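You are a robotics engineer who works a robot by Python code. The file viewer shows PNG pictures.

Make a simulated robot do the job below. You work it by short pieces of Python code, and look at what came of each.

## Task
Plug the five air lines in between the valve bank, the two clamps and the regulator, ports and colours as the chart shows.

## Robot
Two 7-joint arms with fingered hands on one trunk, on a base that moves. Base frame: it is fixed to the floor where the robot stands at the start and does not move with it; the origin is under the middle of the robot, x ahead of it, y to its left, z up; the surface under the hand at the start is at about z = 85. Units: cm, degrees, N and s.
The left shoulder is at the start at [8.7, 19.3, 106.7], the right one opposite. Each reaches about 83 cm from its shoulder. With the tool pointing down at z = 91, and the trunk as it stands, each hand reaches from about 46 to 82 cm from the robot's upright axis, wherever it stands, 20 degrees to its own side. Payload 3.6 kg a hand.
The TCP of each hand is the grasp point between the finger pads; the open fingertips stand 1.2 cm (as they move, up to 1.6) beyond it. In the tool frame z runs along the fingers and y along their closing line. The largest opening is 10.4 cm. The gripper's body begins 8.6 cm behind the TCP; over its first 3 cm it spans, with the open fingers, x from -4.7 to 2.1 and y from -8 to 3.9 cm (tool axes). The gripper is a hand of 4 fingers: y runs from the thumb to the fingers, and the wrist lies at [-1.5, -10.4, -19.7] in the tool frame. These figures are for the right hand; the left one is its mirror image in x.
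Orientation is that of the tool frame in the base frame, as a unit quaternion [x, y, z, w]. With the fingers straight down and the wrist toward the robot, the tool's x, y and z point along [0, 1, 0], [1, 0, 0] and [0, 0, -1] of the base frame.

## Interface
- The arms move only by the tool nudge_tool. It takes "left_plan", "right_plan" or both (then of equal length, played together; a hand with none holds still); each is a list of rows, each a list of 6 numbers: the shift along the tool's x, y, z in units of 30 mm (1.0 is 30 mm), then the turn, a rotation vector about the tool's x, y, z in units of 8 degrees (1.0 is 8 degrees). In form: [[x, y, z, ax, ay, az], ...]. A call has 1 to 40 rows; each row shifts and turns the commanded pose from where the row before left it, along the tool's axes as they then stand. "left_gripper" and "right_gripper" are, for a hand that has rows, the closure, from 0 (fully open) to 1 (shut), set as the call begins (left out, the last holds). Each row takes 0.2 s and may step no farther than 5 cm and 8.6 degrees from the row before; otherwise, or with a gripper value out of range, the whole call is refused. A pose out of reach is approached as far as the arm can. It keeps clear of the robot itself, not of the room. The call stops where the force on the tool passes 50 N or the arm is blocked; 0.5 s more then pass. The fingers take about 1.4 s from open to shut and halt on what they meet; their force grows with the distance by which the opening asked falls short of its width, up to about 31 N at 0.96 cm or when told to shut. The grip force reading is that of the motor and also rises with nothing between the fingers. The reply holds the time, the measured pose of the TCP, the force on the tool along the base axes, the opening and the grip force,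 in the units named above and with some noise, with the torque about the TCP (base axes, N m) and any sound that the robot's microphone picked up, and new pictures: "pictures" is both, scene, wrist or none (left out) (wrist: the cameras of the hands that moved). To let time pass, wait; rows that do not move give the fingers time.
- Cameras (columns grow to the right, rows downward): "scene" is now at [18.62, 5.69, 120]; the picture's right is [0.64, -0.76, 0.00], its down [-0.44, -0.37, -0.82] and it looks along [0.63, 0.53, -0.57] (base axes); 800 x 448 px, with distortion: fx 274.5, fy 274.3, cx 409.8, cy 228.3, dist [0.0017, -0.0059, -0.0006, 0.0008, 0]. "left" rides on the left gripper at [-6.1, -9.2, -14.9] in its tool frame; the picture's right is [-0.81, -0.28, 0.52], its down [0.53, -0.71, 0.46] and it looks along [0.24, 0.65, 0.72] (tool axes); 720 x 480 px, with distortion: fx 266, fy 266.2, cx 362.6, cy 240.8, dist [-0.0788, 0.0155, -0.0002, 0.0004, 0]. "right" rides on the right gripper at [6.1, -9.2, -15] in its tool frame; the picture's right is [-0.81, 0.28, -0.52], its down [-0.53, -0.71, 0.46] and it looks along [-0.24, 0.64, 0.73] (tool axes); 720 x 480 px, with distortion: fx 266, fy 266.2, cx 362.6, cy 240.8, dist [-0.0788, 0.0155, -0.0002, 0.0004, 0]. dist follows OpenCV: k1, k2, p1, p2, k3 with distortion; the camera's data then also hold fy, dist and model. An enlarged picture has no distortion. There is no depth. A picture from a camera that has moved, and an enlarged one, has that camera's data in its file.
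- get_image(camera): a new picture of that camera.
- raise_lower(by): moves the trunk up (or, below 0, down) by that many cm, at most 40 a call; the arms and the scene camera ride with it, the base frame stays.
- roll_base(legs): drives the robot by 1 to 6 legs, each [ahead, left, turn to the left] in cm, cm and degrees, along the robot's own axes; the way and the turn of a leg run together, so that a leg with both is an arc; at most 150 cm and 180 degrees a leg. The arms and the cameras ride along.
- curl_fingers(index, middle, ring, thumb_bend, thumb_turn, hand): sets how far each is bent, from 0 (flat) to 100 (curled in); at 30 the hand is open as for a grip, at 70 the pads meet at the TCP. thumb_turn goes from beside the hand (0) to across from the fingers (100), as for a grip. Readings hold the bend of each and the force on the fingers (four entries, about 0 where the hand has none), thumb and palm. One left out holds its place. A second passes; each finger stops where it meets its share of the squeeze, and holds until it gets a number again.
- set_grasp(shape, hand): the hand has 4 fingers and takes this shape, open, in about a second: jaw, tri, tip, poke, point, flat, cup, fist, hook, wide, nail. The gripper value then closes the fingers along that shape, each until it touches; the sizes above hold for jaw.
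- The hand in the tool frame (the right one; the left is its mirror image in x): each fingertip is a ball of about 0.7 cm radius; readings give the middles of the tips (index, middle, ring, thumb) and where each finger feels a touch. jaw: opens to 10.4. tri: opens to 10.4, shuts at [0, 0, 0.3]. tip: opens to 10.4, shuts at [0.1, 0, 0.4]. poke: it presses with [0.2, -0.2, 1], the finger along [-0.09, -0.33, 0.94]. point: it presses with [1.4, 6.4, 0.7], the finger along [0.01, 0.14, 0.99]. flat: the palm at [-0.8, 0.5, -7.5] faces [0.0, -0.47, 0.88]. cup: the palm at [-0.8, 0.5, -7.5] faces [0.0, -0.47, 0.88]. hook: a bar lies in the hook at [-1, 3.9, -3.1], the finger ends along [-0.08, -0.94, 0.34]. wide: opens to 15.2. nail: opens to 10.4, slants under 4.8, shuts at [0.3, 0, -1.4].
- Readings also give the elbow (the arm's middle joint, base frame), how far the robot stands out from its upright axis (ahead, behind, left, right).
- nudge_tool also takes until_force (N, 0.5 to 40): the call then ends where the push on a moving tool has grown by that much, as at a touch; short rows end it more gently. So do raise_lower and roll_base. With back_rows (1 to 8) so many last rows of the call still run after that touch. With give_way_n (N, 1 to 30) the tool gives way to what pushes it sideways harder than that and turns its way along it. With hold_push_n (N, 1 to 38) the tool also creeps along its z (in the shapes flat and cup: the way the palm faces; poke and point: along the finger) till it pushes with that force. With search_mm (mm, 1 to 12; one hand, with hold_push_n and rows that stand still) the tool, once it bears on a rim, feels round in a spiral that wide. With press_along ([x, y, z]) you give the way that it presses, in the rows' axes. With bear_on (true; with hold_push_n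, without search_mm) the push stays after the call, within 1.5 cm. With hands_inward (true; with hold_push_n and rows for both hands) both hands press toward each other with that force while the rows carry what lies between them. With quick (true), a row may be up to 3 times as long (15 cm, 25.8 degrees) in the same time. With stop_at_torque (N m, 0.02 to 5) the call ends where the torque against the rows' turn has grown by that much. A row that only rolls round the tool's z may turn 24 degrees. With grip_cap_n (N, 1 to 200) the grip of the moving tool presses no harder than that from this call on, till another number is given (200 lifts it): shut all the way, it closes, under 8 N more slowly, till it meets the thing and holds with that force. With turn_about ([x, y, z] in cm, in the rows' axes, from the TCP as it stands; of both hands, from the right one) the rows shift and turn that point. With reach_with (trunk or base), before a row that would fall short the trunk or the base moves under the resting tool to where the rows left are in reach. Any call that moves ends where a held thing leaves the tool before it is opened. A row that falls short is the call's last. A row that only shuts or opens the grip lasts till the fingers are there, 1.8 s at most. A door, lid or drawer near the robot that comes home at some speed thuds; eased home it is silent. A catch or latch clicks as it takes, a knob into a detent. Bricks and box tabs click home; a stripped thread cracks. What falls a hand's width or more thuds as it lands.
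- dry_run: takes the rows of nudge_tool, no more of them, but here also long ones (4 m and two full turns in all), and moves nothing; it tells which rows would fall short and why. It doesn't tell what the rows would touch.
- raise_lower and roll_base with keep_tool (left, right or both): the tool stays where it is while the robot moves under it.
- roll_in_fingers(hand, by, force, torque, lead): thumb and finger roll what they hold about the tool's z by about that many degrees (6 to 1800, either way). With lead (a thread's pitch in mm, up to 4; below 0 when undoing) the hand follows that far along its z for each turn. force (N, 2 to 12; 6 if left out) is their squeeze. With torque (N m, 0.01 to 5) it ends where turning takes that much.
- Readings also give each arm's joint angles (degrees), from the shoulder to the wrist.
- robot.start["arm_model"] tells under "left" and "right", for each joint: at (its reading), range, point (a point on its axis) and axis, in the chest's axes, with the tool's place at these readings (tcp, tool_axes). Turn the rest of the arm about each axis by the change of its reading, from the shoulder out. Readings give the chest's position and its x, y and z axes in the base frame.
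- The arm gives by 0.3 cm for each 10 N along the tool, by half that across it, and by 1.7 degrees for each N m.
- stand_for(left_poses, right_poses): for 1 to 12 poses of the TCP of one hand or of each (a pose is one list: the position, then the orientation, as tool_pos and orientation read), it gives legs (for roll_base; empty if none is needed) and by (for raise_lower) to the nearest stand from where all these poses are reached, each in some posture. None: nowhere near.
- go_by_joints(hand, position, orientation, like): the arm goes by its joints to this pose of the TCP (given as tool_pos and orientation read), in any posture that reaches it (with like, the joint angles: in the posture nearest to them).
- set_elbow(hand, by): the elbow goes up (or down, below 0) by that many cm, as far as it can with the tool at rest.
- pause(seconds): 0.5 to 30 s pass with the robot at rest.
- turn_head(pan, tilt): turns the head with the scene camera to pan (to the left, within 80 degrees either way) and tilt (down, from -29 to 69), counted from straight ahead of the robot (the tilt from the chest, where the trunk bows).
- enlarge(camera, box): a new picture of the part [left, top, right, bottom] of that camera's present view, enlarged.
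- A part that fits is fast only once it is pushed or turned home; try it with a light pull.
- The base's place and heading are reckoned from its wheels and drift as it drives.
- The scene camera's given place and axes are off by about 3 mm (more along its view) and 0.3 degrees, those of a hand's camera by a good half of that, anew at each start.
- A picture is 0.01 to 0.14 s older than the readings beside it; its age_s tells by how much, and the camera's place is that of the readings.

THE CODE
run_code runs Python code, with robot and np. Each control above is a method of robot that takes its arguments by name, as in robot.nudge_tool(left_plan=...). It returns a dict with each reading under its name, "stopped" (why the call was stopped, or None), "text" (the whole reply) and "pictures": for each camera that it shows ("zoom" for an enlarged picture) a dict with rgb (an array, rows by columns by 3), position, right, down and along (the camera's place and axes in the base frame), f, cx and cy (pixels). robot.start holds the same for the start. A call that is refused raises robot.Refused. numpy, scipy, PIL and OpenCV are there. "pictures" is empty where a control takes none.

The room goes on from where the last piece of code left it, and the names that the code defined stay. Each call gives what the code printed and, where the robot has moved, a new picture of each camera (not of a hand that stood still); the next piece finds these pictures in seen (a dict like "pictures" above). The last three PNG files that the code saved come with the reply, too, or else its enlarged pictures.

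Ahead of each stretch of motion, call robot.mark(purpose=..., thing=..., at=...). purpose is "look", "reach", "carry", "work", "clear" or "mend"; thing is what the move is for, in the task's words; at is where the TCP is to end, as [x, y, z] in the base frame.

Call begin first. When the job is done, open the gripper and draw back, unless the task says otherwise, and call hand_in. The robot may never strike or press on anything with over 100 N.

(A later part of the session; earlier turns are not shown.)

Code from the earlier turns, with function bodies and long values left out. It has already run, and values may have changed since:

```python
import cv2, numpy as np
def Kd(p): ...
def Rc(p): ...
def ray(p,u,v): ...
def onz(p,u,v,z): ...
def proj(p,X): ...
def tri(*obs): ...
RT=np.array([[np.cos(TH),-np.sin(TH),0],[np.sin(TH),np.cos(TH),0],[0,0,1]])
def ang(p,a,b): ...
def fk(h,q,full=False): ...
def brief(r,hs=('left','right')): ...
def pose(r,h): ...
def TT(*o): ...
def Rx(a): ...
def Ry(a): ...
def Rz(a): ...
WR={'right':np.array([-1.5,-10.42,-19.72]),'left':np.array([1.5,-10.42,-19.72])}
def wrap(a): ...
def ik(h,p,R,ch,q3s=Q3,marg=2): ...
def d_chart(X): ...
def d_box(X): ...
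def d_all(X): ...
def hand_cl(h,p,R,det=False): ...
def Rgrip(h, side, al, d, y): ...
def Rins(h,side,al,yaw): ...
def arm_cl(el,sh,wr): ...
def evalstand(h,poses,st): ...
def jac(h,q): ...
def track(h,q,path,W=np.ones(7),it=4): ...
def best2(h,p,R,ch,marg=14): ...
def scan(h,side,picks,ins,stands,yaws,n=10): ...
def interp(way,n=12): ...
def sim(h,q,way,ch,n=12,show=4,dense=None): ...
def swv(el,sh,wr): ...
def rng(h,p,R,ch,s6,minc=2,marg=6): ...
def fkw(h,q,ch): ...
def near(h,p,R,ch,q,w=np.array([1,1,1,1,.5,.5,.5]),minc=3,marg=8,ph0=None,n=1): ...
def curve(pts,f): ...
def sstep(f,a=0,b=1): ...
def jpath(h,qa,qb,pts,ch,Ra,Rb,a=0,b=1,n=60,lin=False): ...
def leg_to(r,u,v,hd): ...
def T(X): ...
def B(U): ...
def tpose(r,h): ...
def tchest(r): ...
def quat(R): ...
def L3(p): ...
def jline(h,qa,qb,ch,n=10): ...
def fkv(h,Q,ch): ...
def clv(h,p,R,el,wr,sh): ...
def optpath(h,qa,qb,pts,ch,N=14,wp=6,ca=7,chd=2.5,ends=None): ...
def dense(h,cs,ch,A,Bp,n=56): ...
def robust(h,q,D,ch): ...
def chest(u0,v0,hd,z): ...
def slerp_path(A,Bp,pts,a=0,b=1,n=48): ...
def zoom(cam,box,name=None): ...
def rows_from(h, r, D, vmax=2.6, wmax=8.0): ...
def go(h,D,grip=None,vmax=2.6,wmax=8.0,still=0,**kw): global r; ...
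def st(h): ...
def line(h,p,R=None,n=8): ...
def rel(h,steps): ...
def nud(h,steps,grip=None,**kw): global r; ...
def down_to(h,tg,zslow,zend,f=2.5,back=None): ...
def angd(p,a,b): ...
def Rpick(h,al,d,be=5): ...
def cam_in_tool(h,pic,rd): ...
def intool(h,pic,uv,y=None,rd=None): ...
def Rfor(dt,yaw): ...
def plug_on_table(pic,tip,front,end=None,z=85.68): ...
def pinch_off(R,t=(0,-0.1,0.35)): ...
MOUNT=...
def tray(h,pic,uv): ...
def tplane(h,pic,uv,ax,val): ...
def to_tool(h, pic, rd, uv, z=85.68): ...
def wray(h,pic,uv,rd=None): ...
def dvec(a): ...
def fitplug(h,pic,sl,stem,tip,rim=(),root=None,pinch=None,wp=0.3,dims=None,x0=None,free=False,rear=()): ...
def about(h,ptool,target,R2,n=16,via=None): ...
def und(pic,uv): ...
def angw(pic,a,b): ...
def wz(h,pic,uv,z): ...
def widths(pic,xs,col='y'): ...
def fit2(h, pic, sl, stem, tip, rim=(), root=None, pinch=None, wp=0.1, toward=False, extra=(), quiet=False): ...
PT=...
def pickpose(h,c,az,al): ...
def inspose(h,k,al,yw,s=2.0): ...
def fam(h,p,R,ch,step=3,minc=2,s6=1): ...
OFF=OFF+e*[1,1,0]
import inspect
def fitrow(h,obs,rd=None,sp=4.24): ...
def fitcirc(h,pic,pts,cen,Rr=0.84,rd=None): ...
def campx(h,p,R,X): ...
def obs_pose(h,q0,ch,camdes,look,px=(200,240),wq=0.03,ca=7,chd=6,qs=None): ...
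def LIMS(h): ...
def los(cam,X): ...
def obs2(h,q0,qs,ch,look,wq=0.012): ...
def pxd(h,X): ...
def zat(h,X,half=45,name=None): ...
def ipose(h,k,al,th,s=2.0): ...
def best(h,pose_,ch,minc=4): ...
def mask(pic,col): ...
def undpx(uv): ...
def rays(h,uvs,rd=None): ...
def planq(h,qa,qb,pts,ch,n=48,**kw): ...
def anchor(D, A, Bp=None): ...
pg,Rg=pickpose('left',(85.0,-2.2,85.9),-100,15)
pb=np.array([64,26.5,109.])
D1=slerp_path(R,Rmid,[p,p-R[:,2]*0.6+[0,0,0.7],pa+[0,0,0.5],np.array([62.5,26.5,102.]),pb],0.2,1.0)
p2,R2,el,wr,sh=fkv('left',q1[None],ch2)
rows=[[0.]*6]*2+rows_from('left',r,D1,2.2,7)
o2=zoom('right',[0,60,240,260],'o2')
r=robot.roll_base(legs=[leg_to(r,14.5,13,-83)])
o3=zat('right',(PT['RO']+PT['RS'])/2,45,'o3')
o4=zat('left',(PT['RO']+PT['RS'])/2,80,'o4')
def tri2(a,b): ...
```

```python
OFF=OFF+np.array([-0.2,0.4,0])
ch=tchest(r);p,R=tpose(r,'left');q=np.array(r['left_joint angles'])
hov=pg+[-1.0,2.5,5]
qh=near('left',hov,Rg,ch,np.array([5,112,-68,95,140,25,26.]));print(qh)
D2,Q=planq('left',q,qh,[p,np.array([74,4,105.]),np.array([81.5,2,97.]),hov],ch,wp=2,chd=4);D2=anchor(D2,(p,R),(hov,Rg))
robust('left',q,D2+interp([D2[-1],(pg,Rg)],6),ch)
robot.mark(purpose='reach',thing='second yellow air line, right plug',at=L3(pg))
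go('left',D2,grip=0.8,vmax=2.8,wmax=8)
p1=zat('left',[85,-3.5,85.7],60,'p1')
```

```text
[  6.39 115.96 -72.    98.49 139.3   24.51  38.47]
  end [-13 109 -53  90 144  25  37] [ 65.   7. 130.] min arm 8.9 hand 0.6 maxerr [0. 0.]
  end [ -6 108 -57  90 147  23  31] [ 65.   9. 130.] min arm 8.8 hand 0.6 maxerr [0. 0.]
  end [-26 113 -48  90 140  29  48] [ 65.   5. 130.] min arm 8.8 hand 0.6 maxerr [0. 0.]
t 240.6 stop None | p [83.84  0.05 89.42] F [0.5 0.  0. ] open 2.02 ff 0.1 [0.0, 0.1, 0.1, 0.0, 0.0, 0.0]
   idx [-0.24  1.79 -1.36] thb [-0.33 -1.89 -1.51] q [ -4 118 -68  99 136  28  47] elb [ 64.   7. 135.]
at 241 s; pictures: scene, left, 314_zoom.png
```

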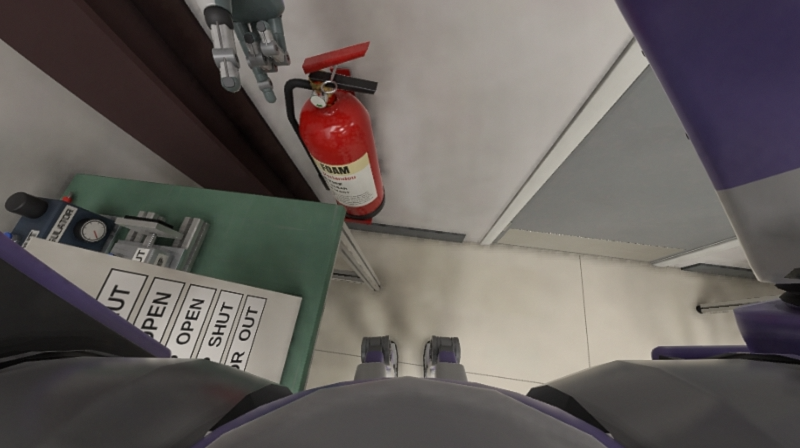

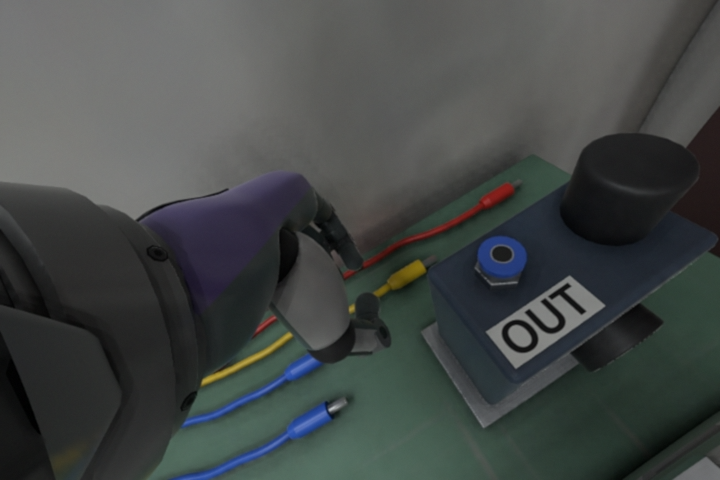

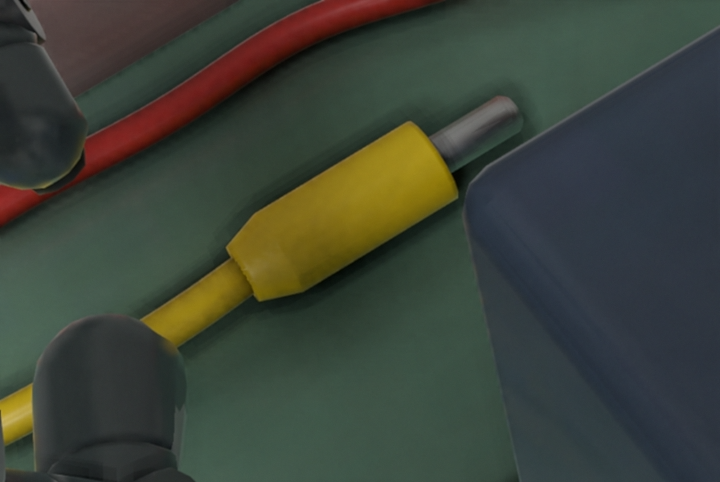

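```python
def plugw(h,pic,tip,front,end,z=85.65):
    a,b,e=[wz(h,pic,uv,z) for uv in(tip,front,end)];d=(a-e);L=np.linalg.norm(d);d/=L
    az=np.degrees(np.arctan2(d[1],d[0]));print('tip',a,'front',b,'end',e,'az %.1f len %.2f %.2f'%(az,np.linalg.norm(a-b),L));return b,d,az
fr,dw,az=plugw('left',p1,(513,113),(432,160),(242,274))
print('red',[wz('left',p1,uv,85.28) for uv in((20,198),(150,122),(260,55),(400,0))])
print('reg top corner',wz('left',p1,(470,188),95.1))
lp=seen['left'] if False else robot.get_image(camera='left')['pictures']['left']
o,w=rays('left',[(502,253),(421,331),(484,428),(500,193),(520,183),(482,205),(533,155),(400,232)])
for nm,ww,z in zip(('REG','plate rear','plate front','red mid','red tip','red end','table corner','table edge'),w,(96.6,85.4,85.4,85.65,85.65,85.65,85,85)): print(nm,o+ww*(z-o[2])/ww[2])
```

```text
tip [85.43 -6.44 85.65] front [85.47 -5.08 85.65] end [85.51 -1.9  85.65] az -91.0 len 1.35 4.53
red [array([88.92,  0.31, 85.28]), array([88.88, -2.06, 85.28]), array([88.88, -4.1 , 85.28]), array([88.39, -6.41, 85.28])]
reg top corner [79.82 -2.93 95.1 ]
REG [78.05 -5.06 96.6 ]
plate rear [80.99 -1.95 85.4 ]
plate front [74.03 -1.85 85.4 ]
red mid [ 87.6  -15.38  85.65]
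red tip [ 87.36 -17.58  85.65]
red end [ 87.52 -13.18  85.65]
table corner [ 89.89 -22.11  85.  ]
table edge [90.31 -5.69 85.  ]
at 241 s; pictures: none, as the robot has not moved
```

```python
c=fr-2.05*dw;c[2]=85.93
pg,Rg=pickpose('left',c,-96,18);print(pg,np.round(hand_cl('left',pg,Rg,True),1))
p,R=tpose(r,'left');q=np.array(r['left_joint angles'])
hv=pg+[0,0.15,1.5]
D=slerp_path(R,Rg,[p,(p+hv)/2+[0.3,0,0.4],hv],0,0.8,n=12);robust('left',q,D+[(pg,Rg)],ch)
go('left',D,vmax=1.5,still=1)
p2_=zoom('left',[310,220,430,330],'p2')
```

```text
[85.54 -3.25 84.46] [3.6 6.7 3.5 6.3 2.5 1.4 3.3 1.8 1.2 0.7 0.6 1.2 0.7 1.8 2.  1.6 1.8]
  end [-13 108 -52  89 148  25  38] [ 65.   8. 130.] min arm 8.7 hand 0.6 maxerr [0. 0.]
  end [ -7 107 -55  89 150  23  32] [ 65.   9. 129.] min arm 8.7 hand 0.6 maxerr [0. 0.]
  end [-24 111 -47  89 144  28  47] [ 65.   5. 130.] min arm 8.7 hand 0.6 maxerr [0. 0.]
t 242.4 stop None | p [85.53 -3.09 86.06] F [-0.5 -0.6 -0.2] open 2.02 ff 0.0 [0.0, 0.1, 0.1, 0.0, 0.0, 0.0]
   idx [-0.24  1.79 -1.36] thb [-0.33 -1.89 -1.51] q [-10 111 -56  91 145  25  41] elb [ 65.   7. 131.]
at 242 s; pictures: scene, left, 318_zoom.png
```

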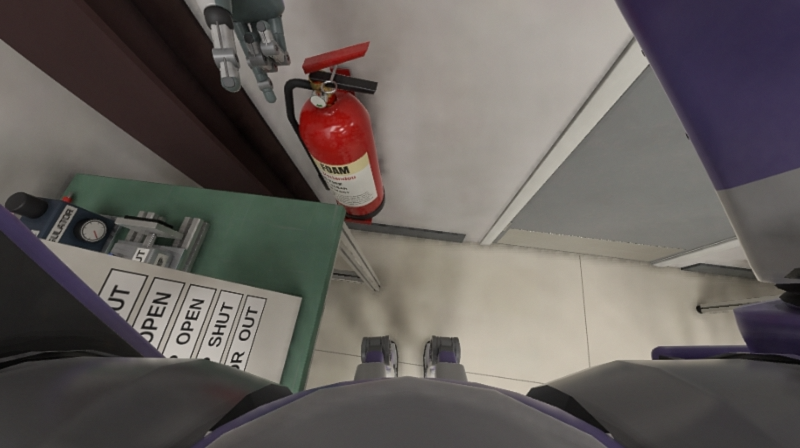

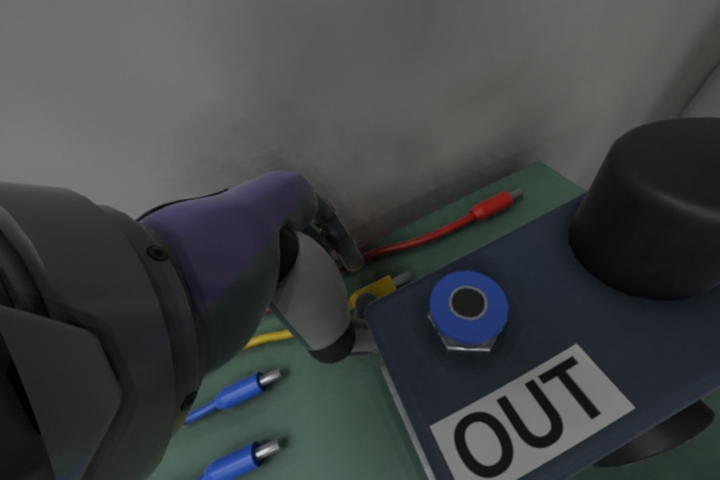

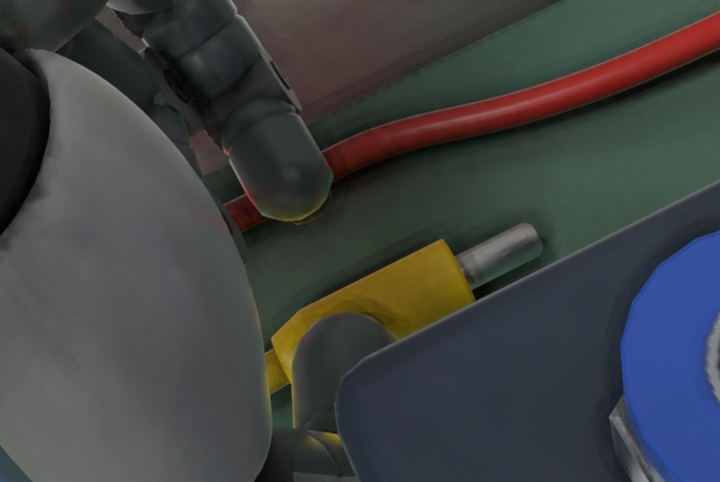

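```python
SEEN=np.array([0.2,-0.2,0.05])
def aim(h,pic,front,tip,back=2.05,zb=85.93,zax=85.65):
    p,R=tpose(r,h);sx=np.array([1 if h=='left' else -1,1,1]);o,w=wray(h,pic,front);o=o+R@(SEEN*sx);f=o+w*(zax-o[2])/w[2]
    o2,w=wray(h,pic,tip);t=o+w*(zax-o[2])/w[2];d=(t-f)/np.linalg.norm(t-f)
    c=f-back*d;c[2]=zb;tg=c-R@(np.array([-0.28,-0.08,-1.45])*sx)
    print('front',f,'az %.1f'%np.degrees(np.arctan2(d[1],d[0])),'len %.2f'%np.linalg.norm(t-f),'TCP',tg,'shift',tg-p);return tg
tg=aim('left',p2_,(463,272),(537,240))
p,R=tpose(r,'left');d_=tg-p
nud('left',[d_*[0.6,0.6,0.35],d_*[0.4,0.4,0.4],d_*[0,0,0.25],[0,0,0]])
nud('left',[[0,0,0]]*5,grip=1.0,grip_cap_n=8);print(r.get('left_touch'))
p3_=zoom('left',[310,230,430,330],'p3')
```

```text
front [85.27 -4.96 85.65] az -94.1 len 1.30 TCP [85.48 -3.1  84.46] shift [-0.05 -0.   -1.6 ]
t 243.3 stop None | p [85.64 -3.04 84.63] F [-0.2  0.3  1.7] open 2.02 ff 0.0 [0.1, 0.1, 0.0, 0.1, 0.0, 0.0]
   idx [-0.35  1.71 -1.33] thb [-0.33 -1.89 -1.51] q [-12 108 -53  89 147  25  38] elb [ 65.   7. 130.]
t 245.3 stop None | p [85.64 -3.04 84.67] F [1.4 0.4 3. ] open 0.63 ff 8.3 [6.6, 0.0, 0.1, 0.1, 6.5, 0.0]
   idx [-0.34  0.89 -1.24] thb [-0.23 -1.3  -1.56] q [-12 108 -53  89 147  25  38] elb [ 65.   8. 130.]
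[[-0.25, 0.4, -1.15], None, None, [-0.21, -0.82, -1.18]]
at 245 s; pictures: scene, left, 322_zoom.png
```

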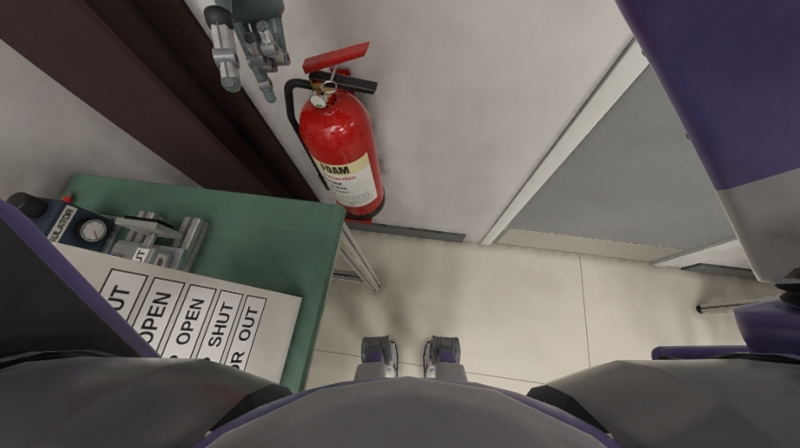

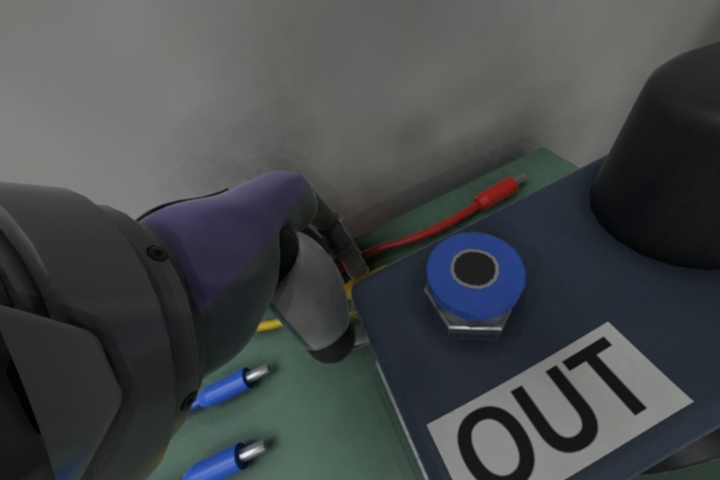

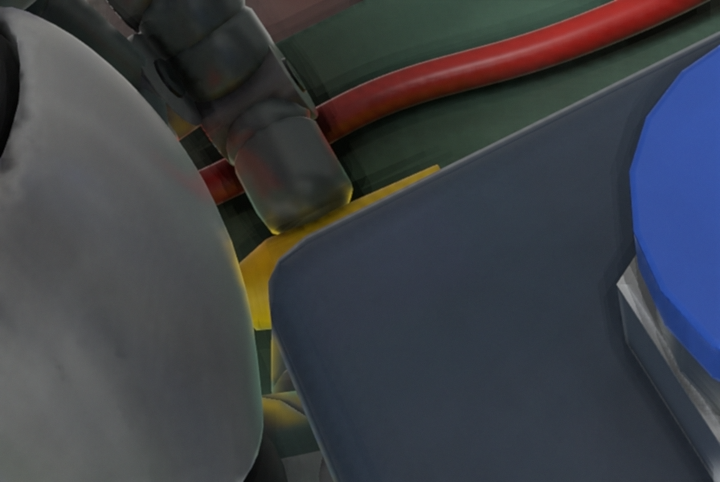

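```python
p,R=tpose(r,'left')
robot.mark(purpose='carry',thing='second yellow air line, right plug',at=L3(p+[0,2.5,4]))
nud('left',[[0,0,0.05],[0.05,0.1,0.2],[0.05,0.3,0.6],[0,0.6,1.0],[0,0.8,1.2],[0,0.6,0.8]],grip=1.0,grip_cap_n=20);print(r.get('left_touch'))
p4_=zoom('left',[310,230,430,330],'p4')
```

```text
t 247.0 stop None | p [85.6  -0.7  88.35] F [ 1.  -0.1  0.3] open 0.42 ff 20.1 [17.6, 0.1, 0.0, 0.1, 17.6, 0.1]
   idx [-0.43  0.75 -1.27] thb [-0.23 -1.3  -1.56] q [ -4 114 -65  94 137  26  49] elb [ 64.   8. 133.]
[[-0.23, 0.37, -0.89], None, None, [-0.24, -0.75, -0.88]]
at 247 s; pictures: scene, left, 325_zoom.png
```

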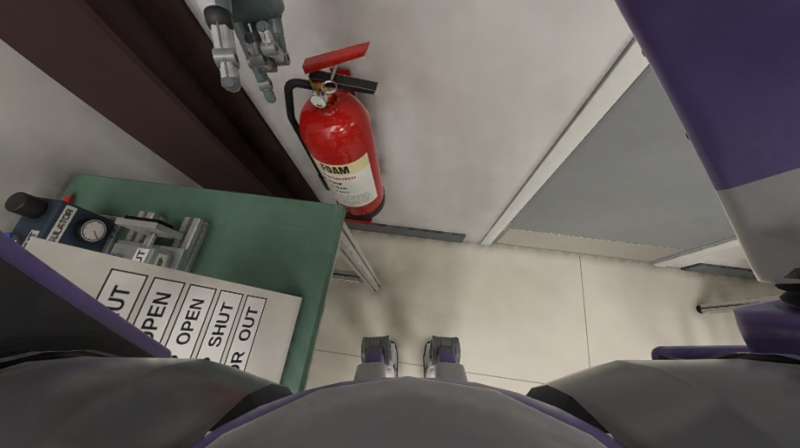

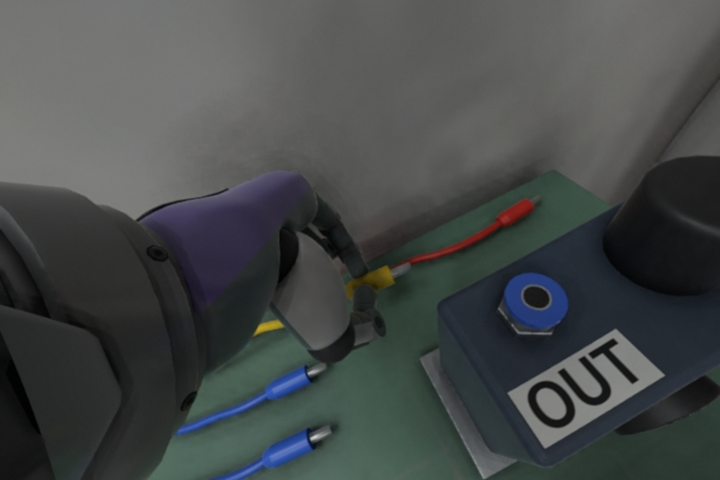

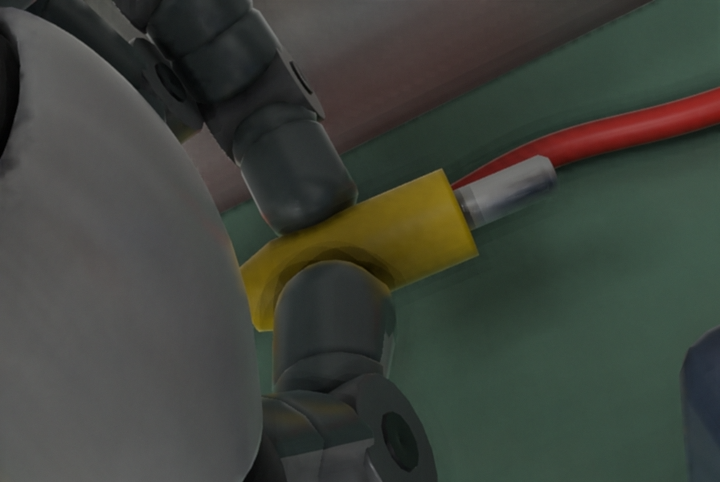

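```python
for tw in(True,False):
    C,d=fit2('left',p4_,[(278,236),(360,203),(438,171),(395,290),(440,271),(476,256)],[(456,191),(530,157),(473,227),(552,190)],(553,171),rim=[(442,169),(479,255),(461,212)],pinch=(-0.45,0.0,-0.8),toward=tw)
tipT=C+1.44*d
ch=tchest(r);p,R=tpose(r,'left');q=np.array(r['left_joint angles'])
port=PT['RS'].copy();R1=Rfor(d,75+90);ph=port+[0,0,1.3]-R1@tipT
for s in(1.44,0.0): print(s,np.round(hand_cl('left',port+[0,0,s]-R1@C,R1,True),1))
qh=near('left',ph,R1,ch,np.array([0,105,-70,85,35,90,-70.]));print(qh,ph)
D,Q=planq('left',q,qh,[p,np.array([82,3.5,97.]),np.array([71,0.5,103.]),ph+[1.5,0.5,2.5],ph],ch,wp=3,chd=3.5);D=anchor(D,(p,R),(ph,R1))
print(np.round(Q[::6]));print(np.array([d_[0] for d_ in D[::6]]))
robust('left',q,D+[(ph-[0,0,k],R1) for k in(1,2,2.7)],ch)
```

```text
front [-2.24  0.06 -0.33] d [-0.96  0.03  0.29] alpha 16.9 yaw 1.5 rms 0.017 | world dir [-0.08 -1.    0.02] tip [85.32 -4.16 89.37]
front [-2.24  0.06 -0.33] d [-0.95  0.03  0.3 ] alpha 17.3 yaw 1.7 rms 0.017 | world dir [-0.08 -1.    0.01] tip [85.33 -4.16 89.36]
1.44 [ 9.9 11.4 10.3 10.2  8.6  6.5  4.4  4.1  4.4  4.7  4.2  3.8  3.   6.3  6.3  4.6  4.5]
0.0 [ 8.6  9.9  9.9 10.2  7.7  5.4  3.   2.7  3.3  3.7  3.2  2.6  1.8  4.9  4.9  3.3  3. ]
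[  2.01 112.15 -72.    91.2   36.15  92.24 -70.57] [62.58 -4.87 98.88]
[[ -4. 114. -65.  94. 137.  26.  49.]
 [ -4. 121. -73. 101. 122.  38.  34.]
 [ -4. 127. -80. 103. 107.  49.  20.]
 [ -3. 131. -85. 105.  92.  60.   5.]
 [ -2. 133. -88. 105.  78.  70. -10.]
 [ -1. 133. -88. 104.  65.  80. -25.]
 [  1. 129. -84. 101.  54.  86. -40.]
 [  2. 122. -78.  97.  45.  91. -55.]
 [  2. 112. -72.  91.  36.  92. -71.]]
[[ 85.6   -0.7   88.35]
 [ 83.69   1.66  91.95]
 [ 82.78   3.17  95.92]
 [ 80.22   3.18  98.79]
 [ 76.58   2.16 101.08]
 [ 72.52   0.67 102.38]
 [ 68.62  -1.44 102.42]
 [ 65.2   -3.85 101.43]
 [ 62.58  -4.87  98.88]]
  end [  0 107 -69  88  35  91 -70] [ 65.  10. 130.] min arm 8.9 hand 1.8 maxerr [0. 0.]
  end [ -3 108 -67  88  36  91 -71] [ 65.   9. 130.] min arm 8.9 hand 1.8 maxerr [0. 0.]
  end [  7 107 -73  88  33  89 -68] [ 65.  11. 130.] min arm 8.9 hand 1.8 maxerr [0. 0.]
at 247 s; pictures: none, as the robot has not moved
```

```python
robot.mark(purpose='carry',thing='second yellow air line to right clamp SHUT',at=L3(ph))
go('left',D,vmax=2.3,wmax=7,still=1);print(r.get('left_touch'))
p5=zoom('left',[330,215,465,305],'p5')
p6=zat('right',PT['RS']+[0,0,2],40,'p6')
```

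```text
t 253.8 stop None | p [62.76 -4.81 98.77] F [-0.9 -0.2 -0.4] open 0.41 ff 20.1 [18.2, 0.1, 0.1, 0.0, 18.4, 0.1]
   idx [-0.43  0.75 -1.27] thb [-0.23 -1.3  -1.56] q [  2 112 -72  90  36  93 -71] elb [ 64.  10. 132.]
[[-0.4, 0.43, -0.92], None, None, [-0.26, -0.8, -1.02]]
at 254 s; pictures: scene, left, 328_zoom.png, 329_zoom.png
```

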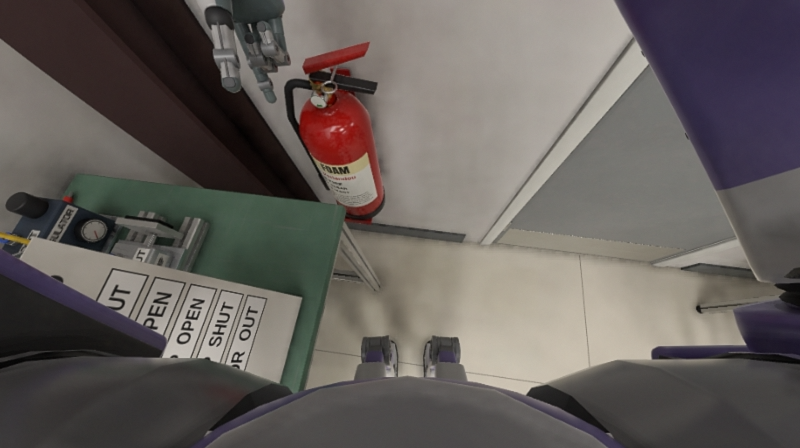

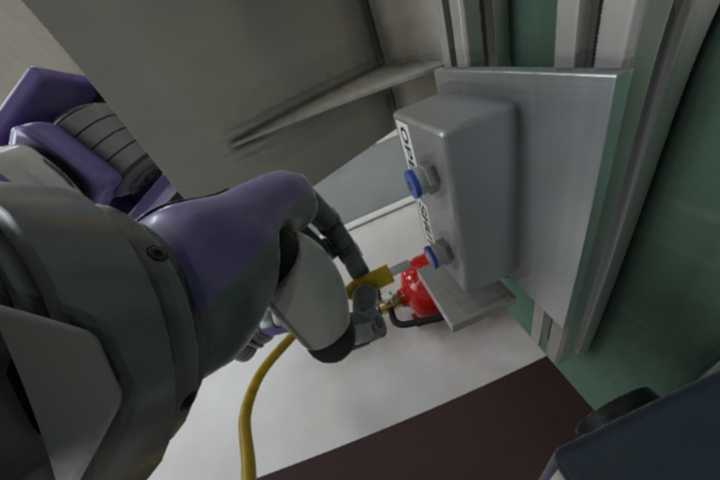

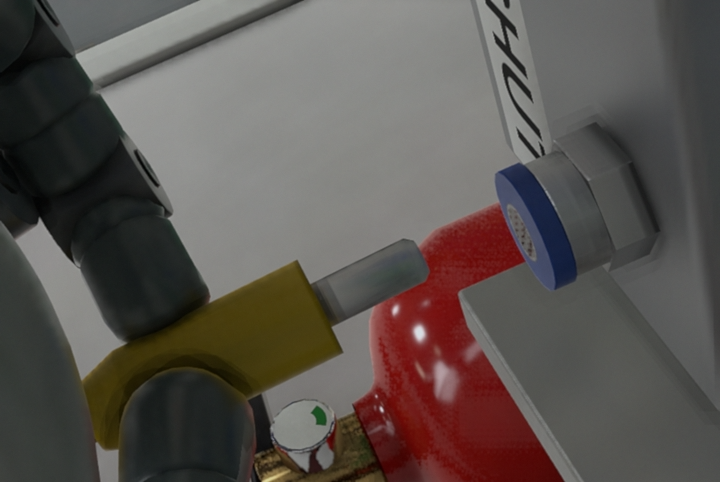

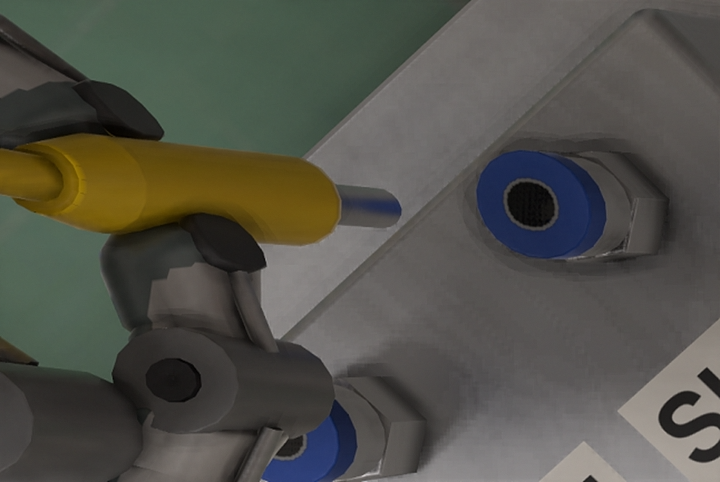

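```python
def rel2(port,views):
    # views: (hand,pic,port uv,[uvs]); each camera is shifted so that its ray meets the port
    R_=[]
    for h,pic,pu,uvs in views:
        o,w=wray(h,pic,pu);o=o+((port-o)-w*((port-o)@w));R_.append([(o,wray(h,pic,uv)[1]) for uv in uvs])
    out=[]
    for a,b in zip(*R_):
        X,e=tri2(a,b);out.append(X-port);print('  rel',X-port,'miss %.2f'%e)
    return out
def lean(views):
    # each view gives a plane through the plug's axis
    N=[]
    for h,pic,a,b in views:
        n=np.cross(wray(h,pic,a)[1],wray(h,pic,b)[1]);N.append(n/np.linalg.norm(n))
    d=np.cross(*N);print('  planes meet at %.0f deg; side leans'%np.degrees(np.arcsin(np.linalg.norm(d))),[np.round(np.degrees(np.arcsin(n[2])),1) for n in N],np.array(N));d/=np.linalg.norm(d);d*=-np.sign(d[2]);print('  dir',d);return d
rl=rel2(PT['RS'],[('left',p5,(521,232),[(421,258),(320,307)]),('right',p6,(531,204),[(384,208),(301,201)])])
lean([('left',p5,(421,258),(150,390)),('right',p6,(384,208),(45,175))])
C2,d2=fit2('left',p5,[(130,342),(210,302),(294,262),(252,396),(300,372),(340,353)],[(314,283),(400,240),(334,324),(424,282)],(421,258),rim=[(298,260),(343,352),(321,307)],pinch=(-0.45,0.0,-0.8),toward=True)
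p,R=tpose(r,'left');print(wz('left',p5,(521,232),94.1))
```

```text
rel [0.48 0.76 1.39] miss 0.04
  rel [0.42 0.63 2.73] miss 0.04
  planes meet at 1 deg; side leans [np.float64(2.3), np.float64(-2.8)] [[-0.69  0.73  0.04]
 [ 0.7  -0.71 -0.05]]
  dir [-0.29 -0.22 -0.93]
front [-2.25  0.19 -0.31] d [-0.97  0.05  0.25] alpha 14.2 yaw 2.9 rms 0.011 | world dir [-0.    0.05 -1.  ] tip [62.88 -3.79 95.26]
[63.29 -3.7  94.1 ]
at 254 s; pictures: none, as the robot has not moved
```

```python
C,d=C2,d2;tipT=C+1.44*d
p,R=tpose(r,'left');port=p+R@tipT-rl[0];R1=Rfor(d,165);print(port)
robot.mark(purpose='work',thing='second yellow air line into right clamp SHUT',at=L3(port-R1@C))
go('left',about('left',tipT,port+[0,0,0.3],R1,6),vmax=0.6,wmax=3,still=1)
p,R=tpose(r,'left');print('tip',p+R@tipT-port)
p7=zoom('left',[330,215,465,305],'p7')
p8=zat('right',PT['RS']+[0,0,2],40,'p8')
```

```text
[62.39 -4.55 93.87]
t 255.3 stop None | p [62.26 -5.45 97.67] F [-0.2 -0.1 -0.1] open 0.41 ff 20.5 [18.2, 0.1, 0.0, 0.0, 18.4, 0.0]
   idx [-0.43  0.75 -1.27] thb [-0.23 -1.3  -1.56] q [  2 109 -71  90  36  92 -72] elb [ 65.  10. 131.]
tip [ 0.   -0.02  0.26]
at 255 s; pictures: scene, left, 332_zoom.png, 333_zoom.png
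```

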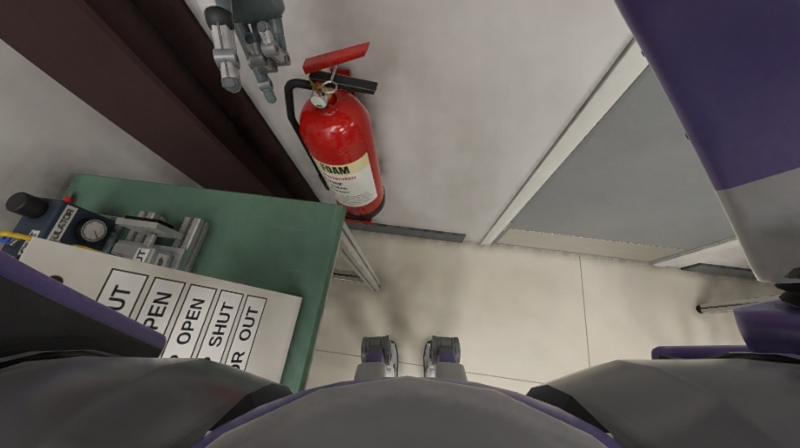

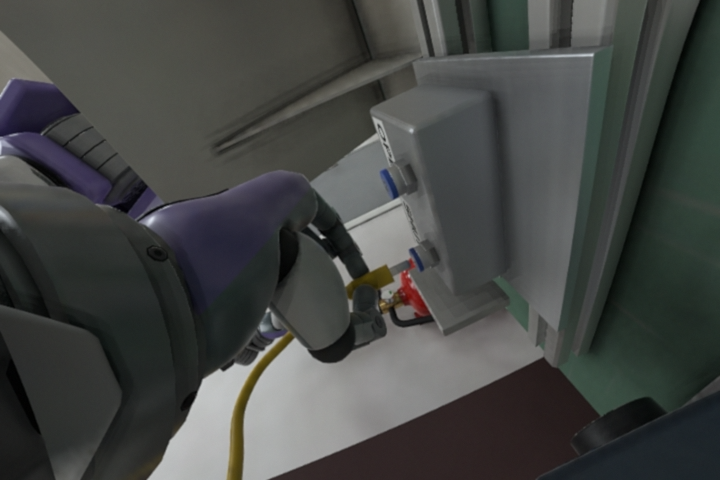

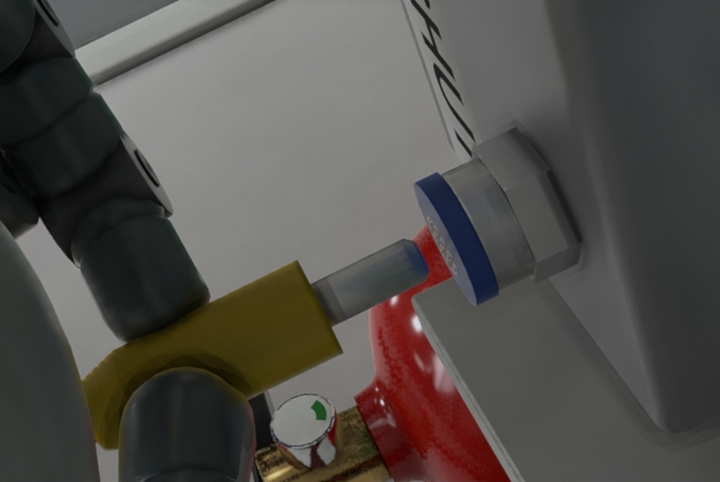

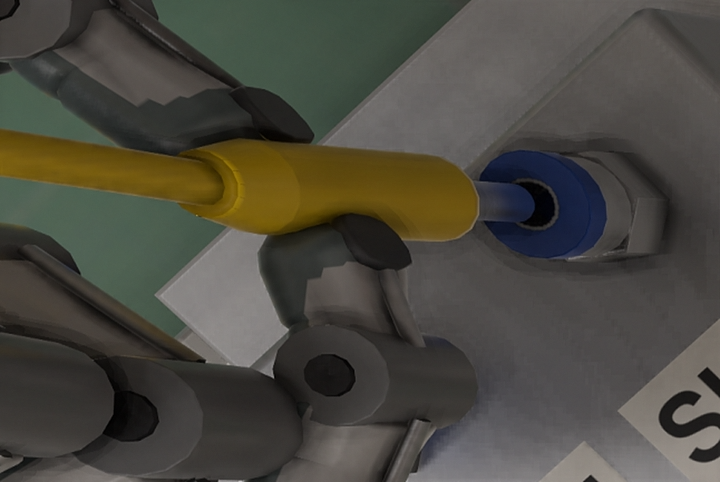

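```python
def press(h,tipT,port,side=(0,0),n2=17):
    nud(h,[[side[0]/2,side[1]/2,-0.14]]*2+[[0,0,-0.14]]*4,until_force=5)
    p,R=tpose(r,h);dep=port[2]-(p+R@tipT)[2];print('depth %.2f'%dep,(p+R@tipT-port)[:2])
    if dep<0.25: print('NOT IN');return False
    nud(h,[[0,0,-0.12]]*n2,until_force=21);print('heard',r.get('heard'),r.get(h+'_touch'))
    p,R=tpose(r,h);print('depth %.2f'%(port[2]-(p+R@tipT)[2]),(p+R@tipT-port)[:2]);return r.get('heard')
press('left',tipT,port)
p9=zat('right',PT['RS']+[0,0,2],40,'p9')
p10=zoom('left',[330,215,465,305],'p10')
```

```text
t 257.0 stop None | p [62.23 -5.39 97.02] F [0.5 0.2 3.7] open 0.41 ff 19.8 [18.3, 0.0, 0.0, 0.1, 19.3, 0.0]
   idx [-0.43  0.75 -1.27] thb [-0.23 -1.3  -1.56] q [  2 108 -70  89  36  91 -72] elb [ 65.  10. 130.]
depth 0.39 [-0.03  0.04]
t 260.7 stop None | p [62.24 -5.38 95.43] F [ 3.7  1.3 18.3] open 0.45 ff 19.7 [20.3, 0.0, 0.1, 0.0, 22.5, 0.1]
   idx [-0.43  0.75 -1.27] thb [ 0.   -1.29 -1.52] q [  2 104 -69  86  34  90 -72] elb [ 65.  11. 129.]
heard snap [[-0.2, 0.41, -1.12], None, None, [0.0, -0.72, -1.07]]
depth 1.99 [-0.02  0.03]
at 261 s; pictures: scene, left, 337_zoom.png, 338_zoom.png
```

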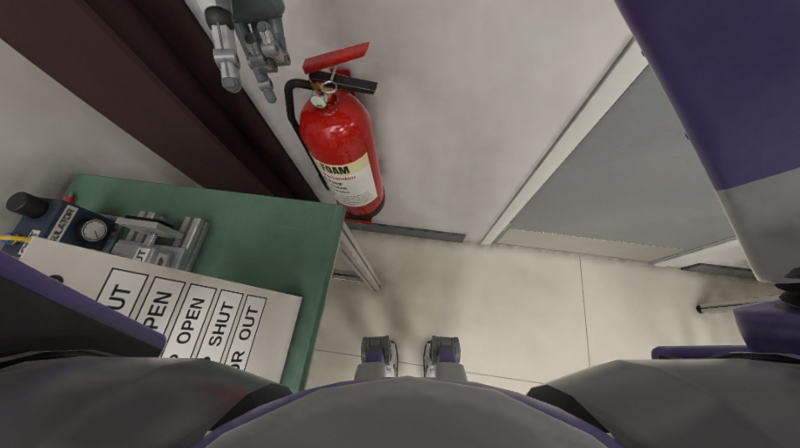

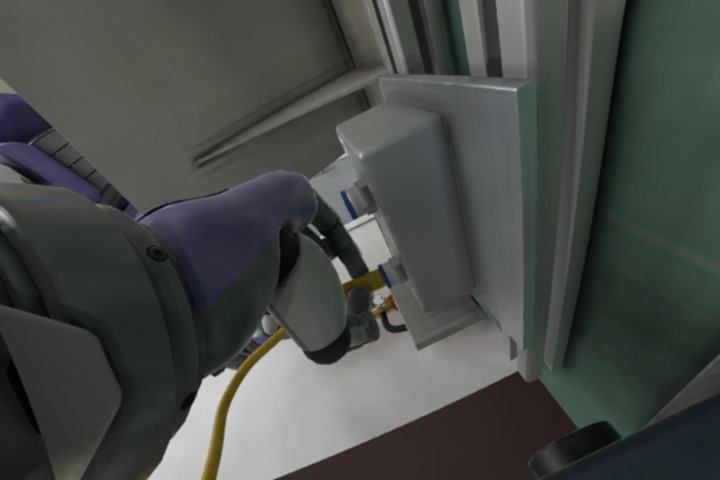

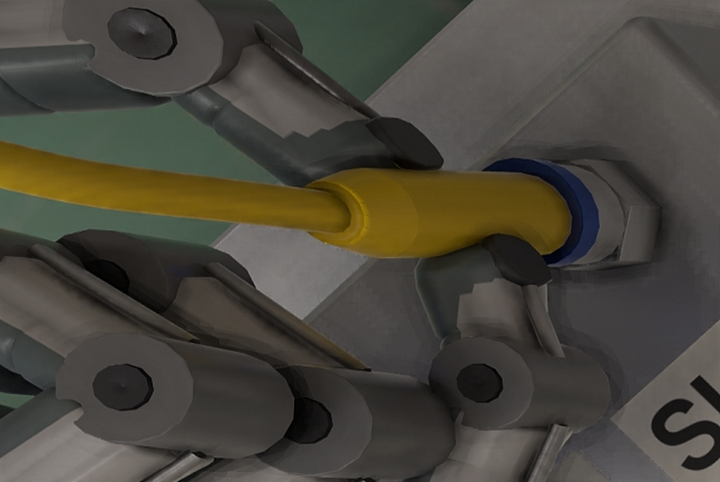

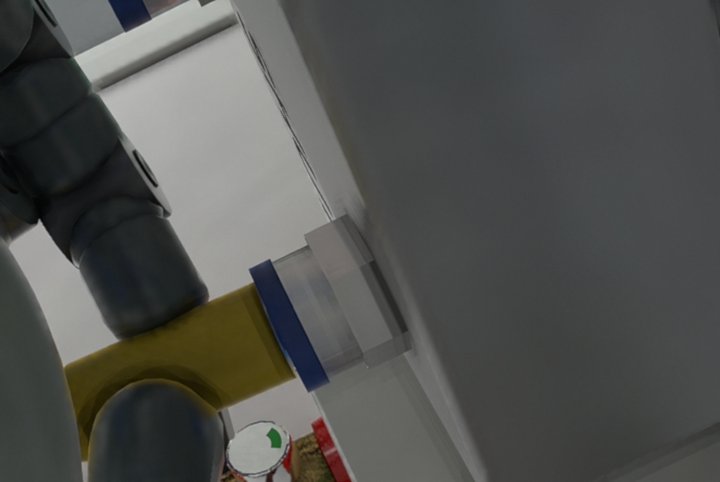

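```python
def tug(h):
    F=(np.array(r[h+'_contact_force'])@RT)[2];up=max(0,F)*0.042
    if up>0.1: nud(h,[[0,0,up/3]]*3)
    nud(h,[[0,0,0.1]]*8,until_force=6);print('heard',r.get('heard'));return r['stopped']
tug('left')
p11=zoom('left',[330,215,465,305],'p11')
a_=zoom('right',[0,60,240,260],'o5')
```

```text
t 261.5 stop None | p [62.21 -5.35 95.55] F [2.1 1.1 0.3] open 0.42 ff 20.5 [18.9, 0.0, 0.1, 0.0, 21.7, 0.1]
   idx [-0.43  0.75 -1.27] thb [-0.08 -1.33 -1.51] q [  2 105 -69  87  34  90 -72] elb [ 65.  10. 129.]
t 263.2 stop stopped in row 6 (left hand): the force on the tool changed by as much as was asked; the commanded pose now lies on the row's line, as far along as the tool got | p [62.1  -5.34 95.81] F [2.6 0.3 0.6] open 0.38 ff 19.9 [18.6, 0.0, 0.0, 0.0, 20.0, 0.0]
   idx [-0.43  0.75 -1.27] thb [-0.22 -1.3  -1.54] q [  2 105 -70  87  35  90 -72] elb [ 65.  11. 129.]
heard None
at 263 s; pictures: scene, left, 342_zoom.png, 343_zoom.png
```

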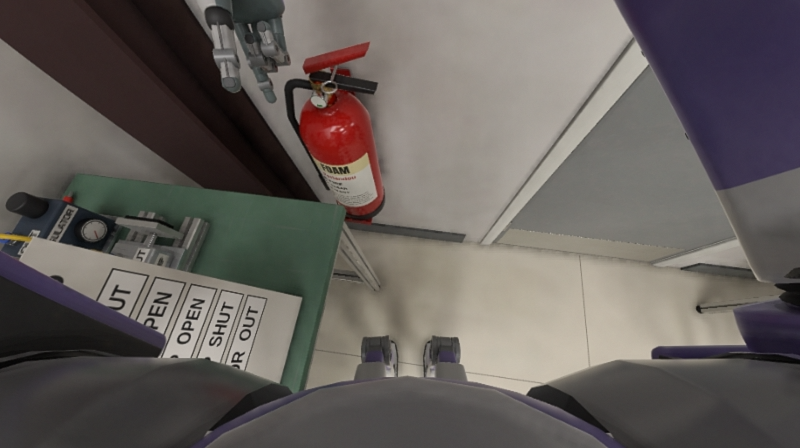

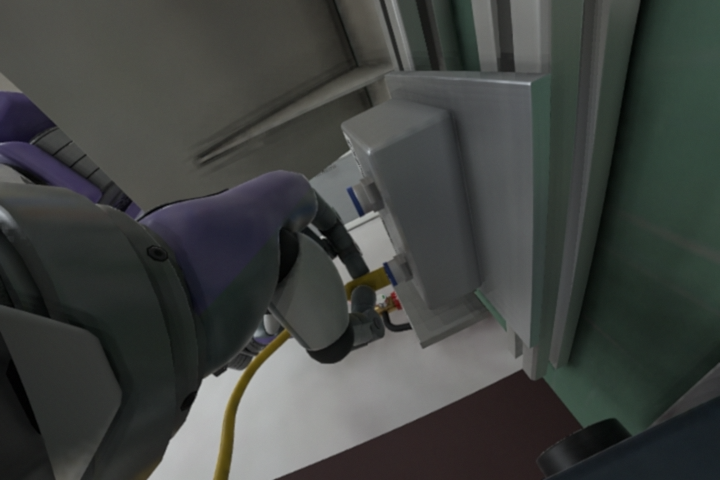

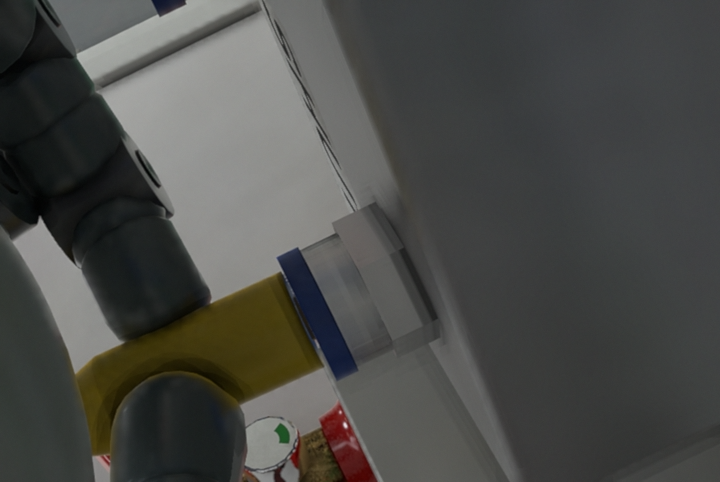

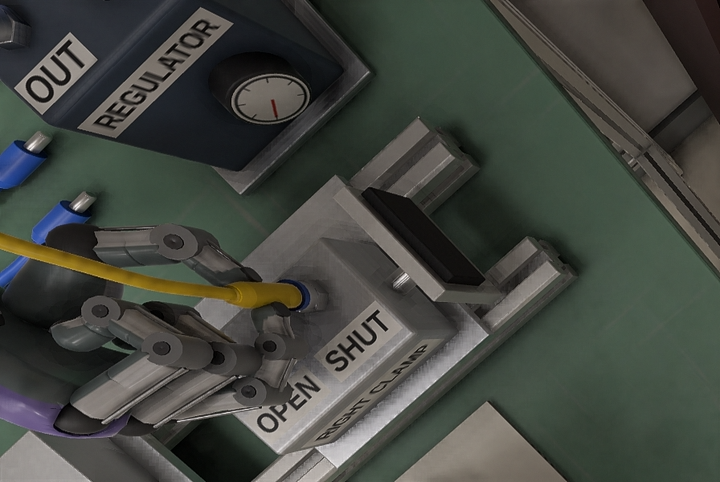

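```python
ch=tchest(r);p,R=tpose(r,'left');q=np.array(r['left_joint angles'])
pg,Rg=pickpose('left',(79.7,8.4,85.93),-92,15);hov=pg+[-0.7,1.2,4.5]
pa=p-R[:,2]*2.2+[0,0,0.8];qa=near('left',pa,R,ch,q)
qh=near('left',hov,Rg,ch,np.array([5,112,-68,100,140,35,26.]));print(qh)
D,Q=planq('left',qa,qh,[pa,np.array([65,2,100.]),np.array([73,7.5,98.]),hov],ch,wp=3,chd=2.5);D=anchor(D,(pa,R),(hov,Rg))
D=interp([(p,R),(pa,R)],4)+D[1:];D=[(p,R)]+D
print(np.round(Q[::6]));print(np.array([np.r_[d_[0],d_[0]+d_[1]@MOUNT['left'][0],d_[0]+d_[1]@WR['left']] for d_ in D[::6]]))
robust('left',q,D+interp([D[-1],(pg,Rg)],4),ch)
```

```text
[  0.42 117.22 -84.   111.18 138.36  43.41  47.03]
[[  1. 108. -74.  88.  36.  94. -75.]
 [ -0. 116. -81.  96.  44.  94. -60.]
 [ -2. 122. -88. 102.  53.  91. -44.]
 [ -3. 126. -92. 107.  64.  86. -28.]
 [ -4. 128. -94. 111.  77.  79. -13.]
 [ -3. 128. -94. 113.  91.  71.   2.]
 [ -2. 126. -92. 115. 106.  62.  18.]
 [ -1. 122. -88. 114. 122.  53.  32.]
 [  0. 117. -84. 111. 138.  43.  47.]]
[[ 62.1   -5.34  95.81  75.2    7.67  94.05  76.69  10.15 102.66]
 [ 62.96  -2.34  97.73  75.09  11.67  96.85  76.89  13.28 105.6 ]
 [ 64.24   0.4   99.18  72.6   16.77 101.65  75.5   16.23 110.24]
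 [ 66.15   2.87  99.57  69.47  20.03 105.77  73.67  18.5  113.68]
 [ 68.94   5.11  99.15  66.58  20.96 108.47  72.    19.85 115.67]
 [ 71.93   6.86  98.31  64.47  19.59 109.54  70.65  20.25 116.17]
 [ 74.44   7.95  96.86  63.57  16.49 109.23  69.58  19.83 115.16]
 [ 76.51   8.77  94.47  64.44  12.74 107.97  68.94  18.9  112.9 ]
 [ 78.23   9.32  91.29  67.21   9.35 106.2   68.8   17.53 109.82]]
  end [ -4 110 -76 105 144  42  42] [ 65.   9. 131.] min arm 8.7 hand 0.7 maxerr [0. 0.]
  end [  1 109 -79 105 144  41  40] [ 65.  10. 131.] min arm 8.7 hand 0.7 maxerr [0. 0.]
  end [-10 110 -73 105 143  44  45] [ 65.   8. 131.] min arm 8.7 hand 0.7 maxerr [0. 0.]
at 263 s; pictures: none, as the robot has not moved
```

```python
robot.mark(purpose='clear',thing='second yellow air line at right clamp SHUT',at=L3(pa))
r=robot.nudge_tool(left_plan=[[0.]*6]*2+rows_from('left',r,D,2.6,8),left_gripper=0.8);st('left')
robot.mark(purpose='reach',thing='front blue air line, right plug',at=L3(pg))
q1_=zat('left',[79.7,7.5,85.7],60,'q1')
a_=zoom('right',[0,60,240,260],'o6')
```

```text
t 270.8 stop None | p [79.09  9.33 89.01] F [ 0.8  0.6 -0.3] open 2.03 ff 0.0 [0.1, 0.0, 0.1, 0.0, 0.0, 0.0]
   idx [-0.23  1.78 -1.36] thb [-0.27 -1.8  -1.48] q [ -3 118 -82 111 138  44  49] elb [ 64.   8. 135.]
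at 271 s; pictures: scene, left, 346_zoom.png, 347_zoom.png
```

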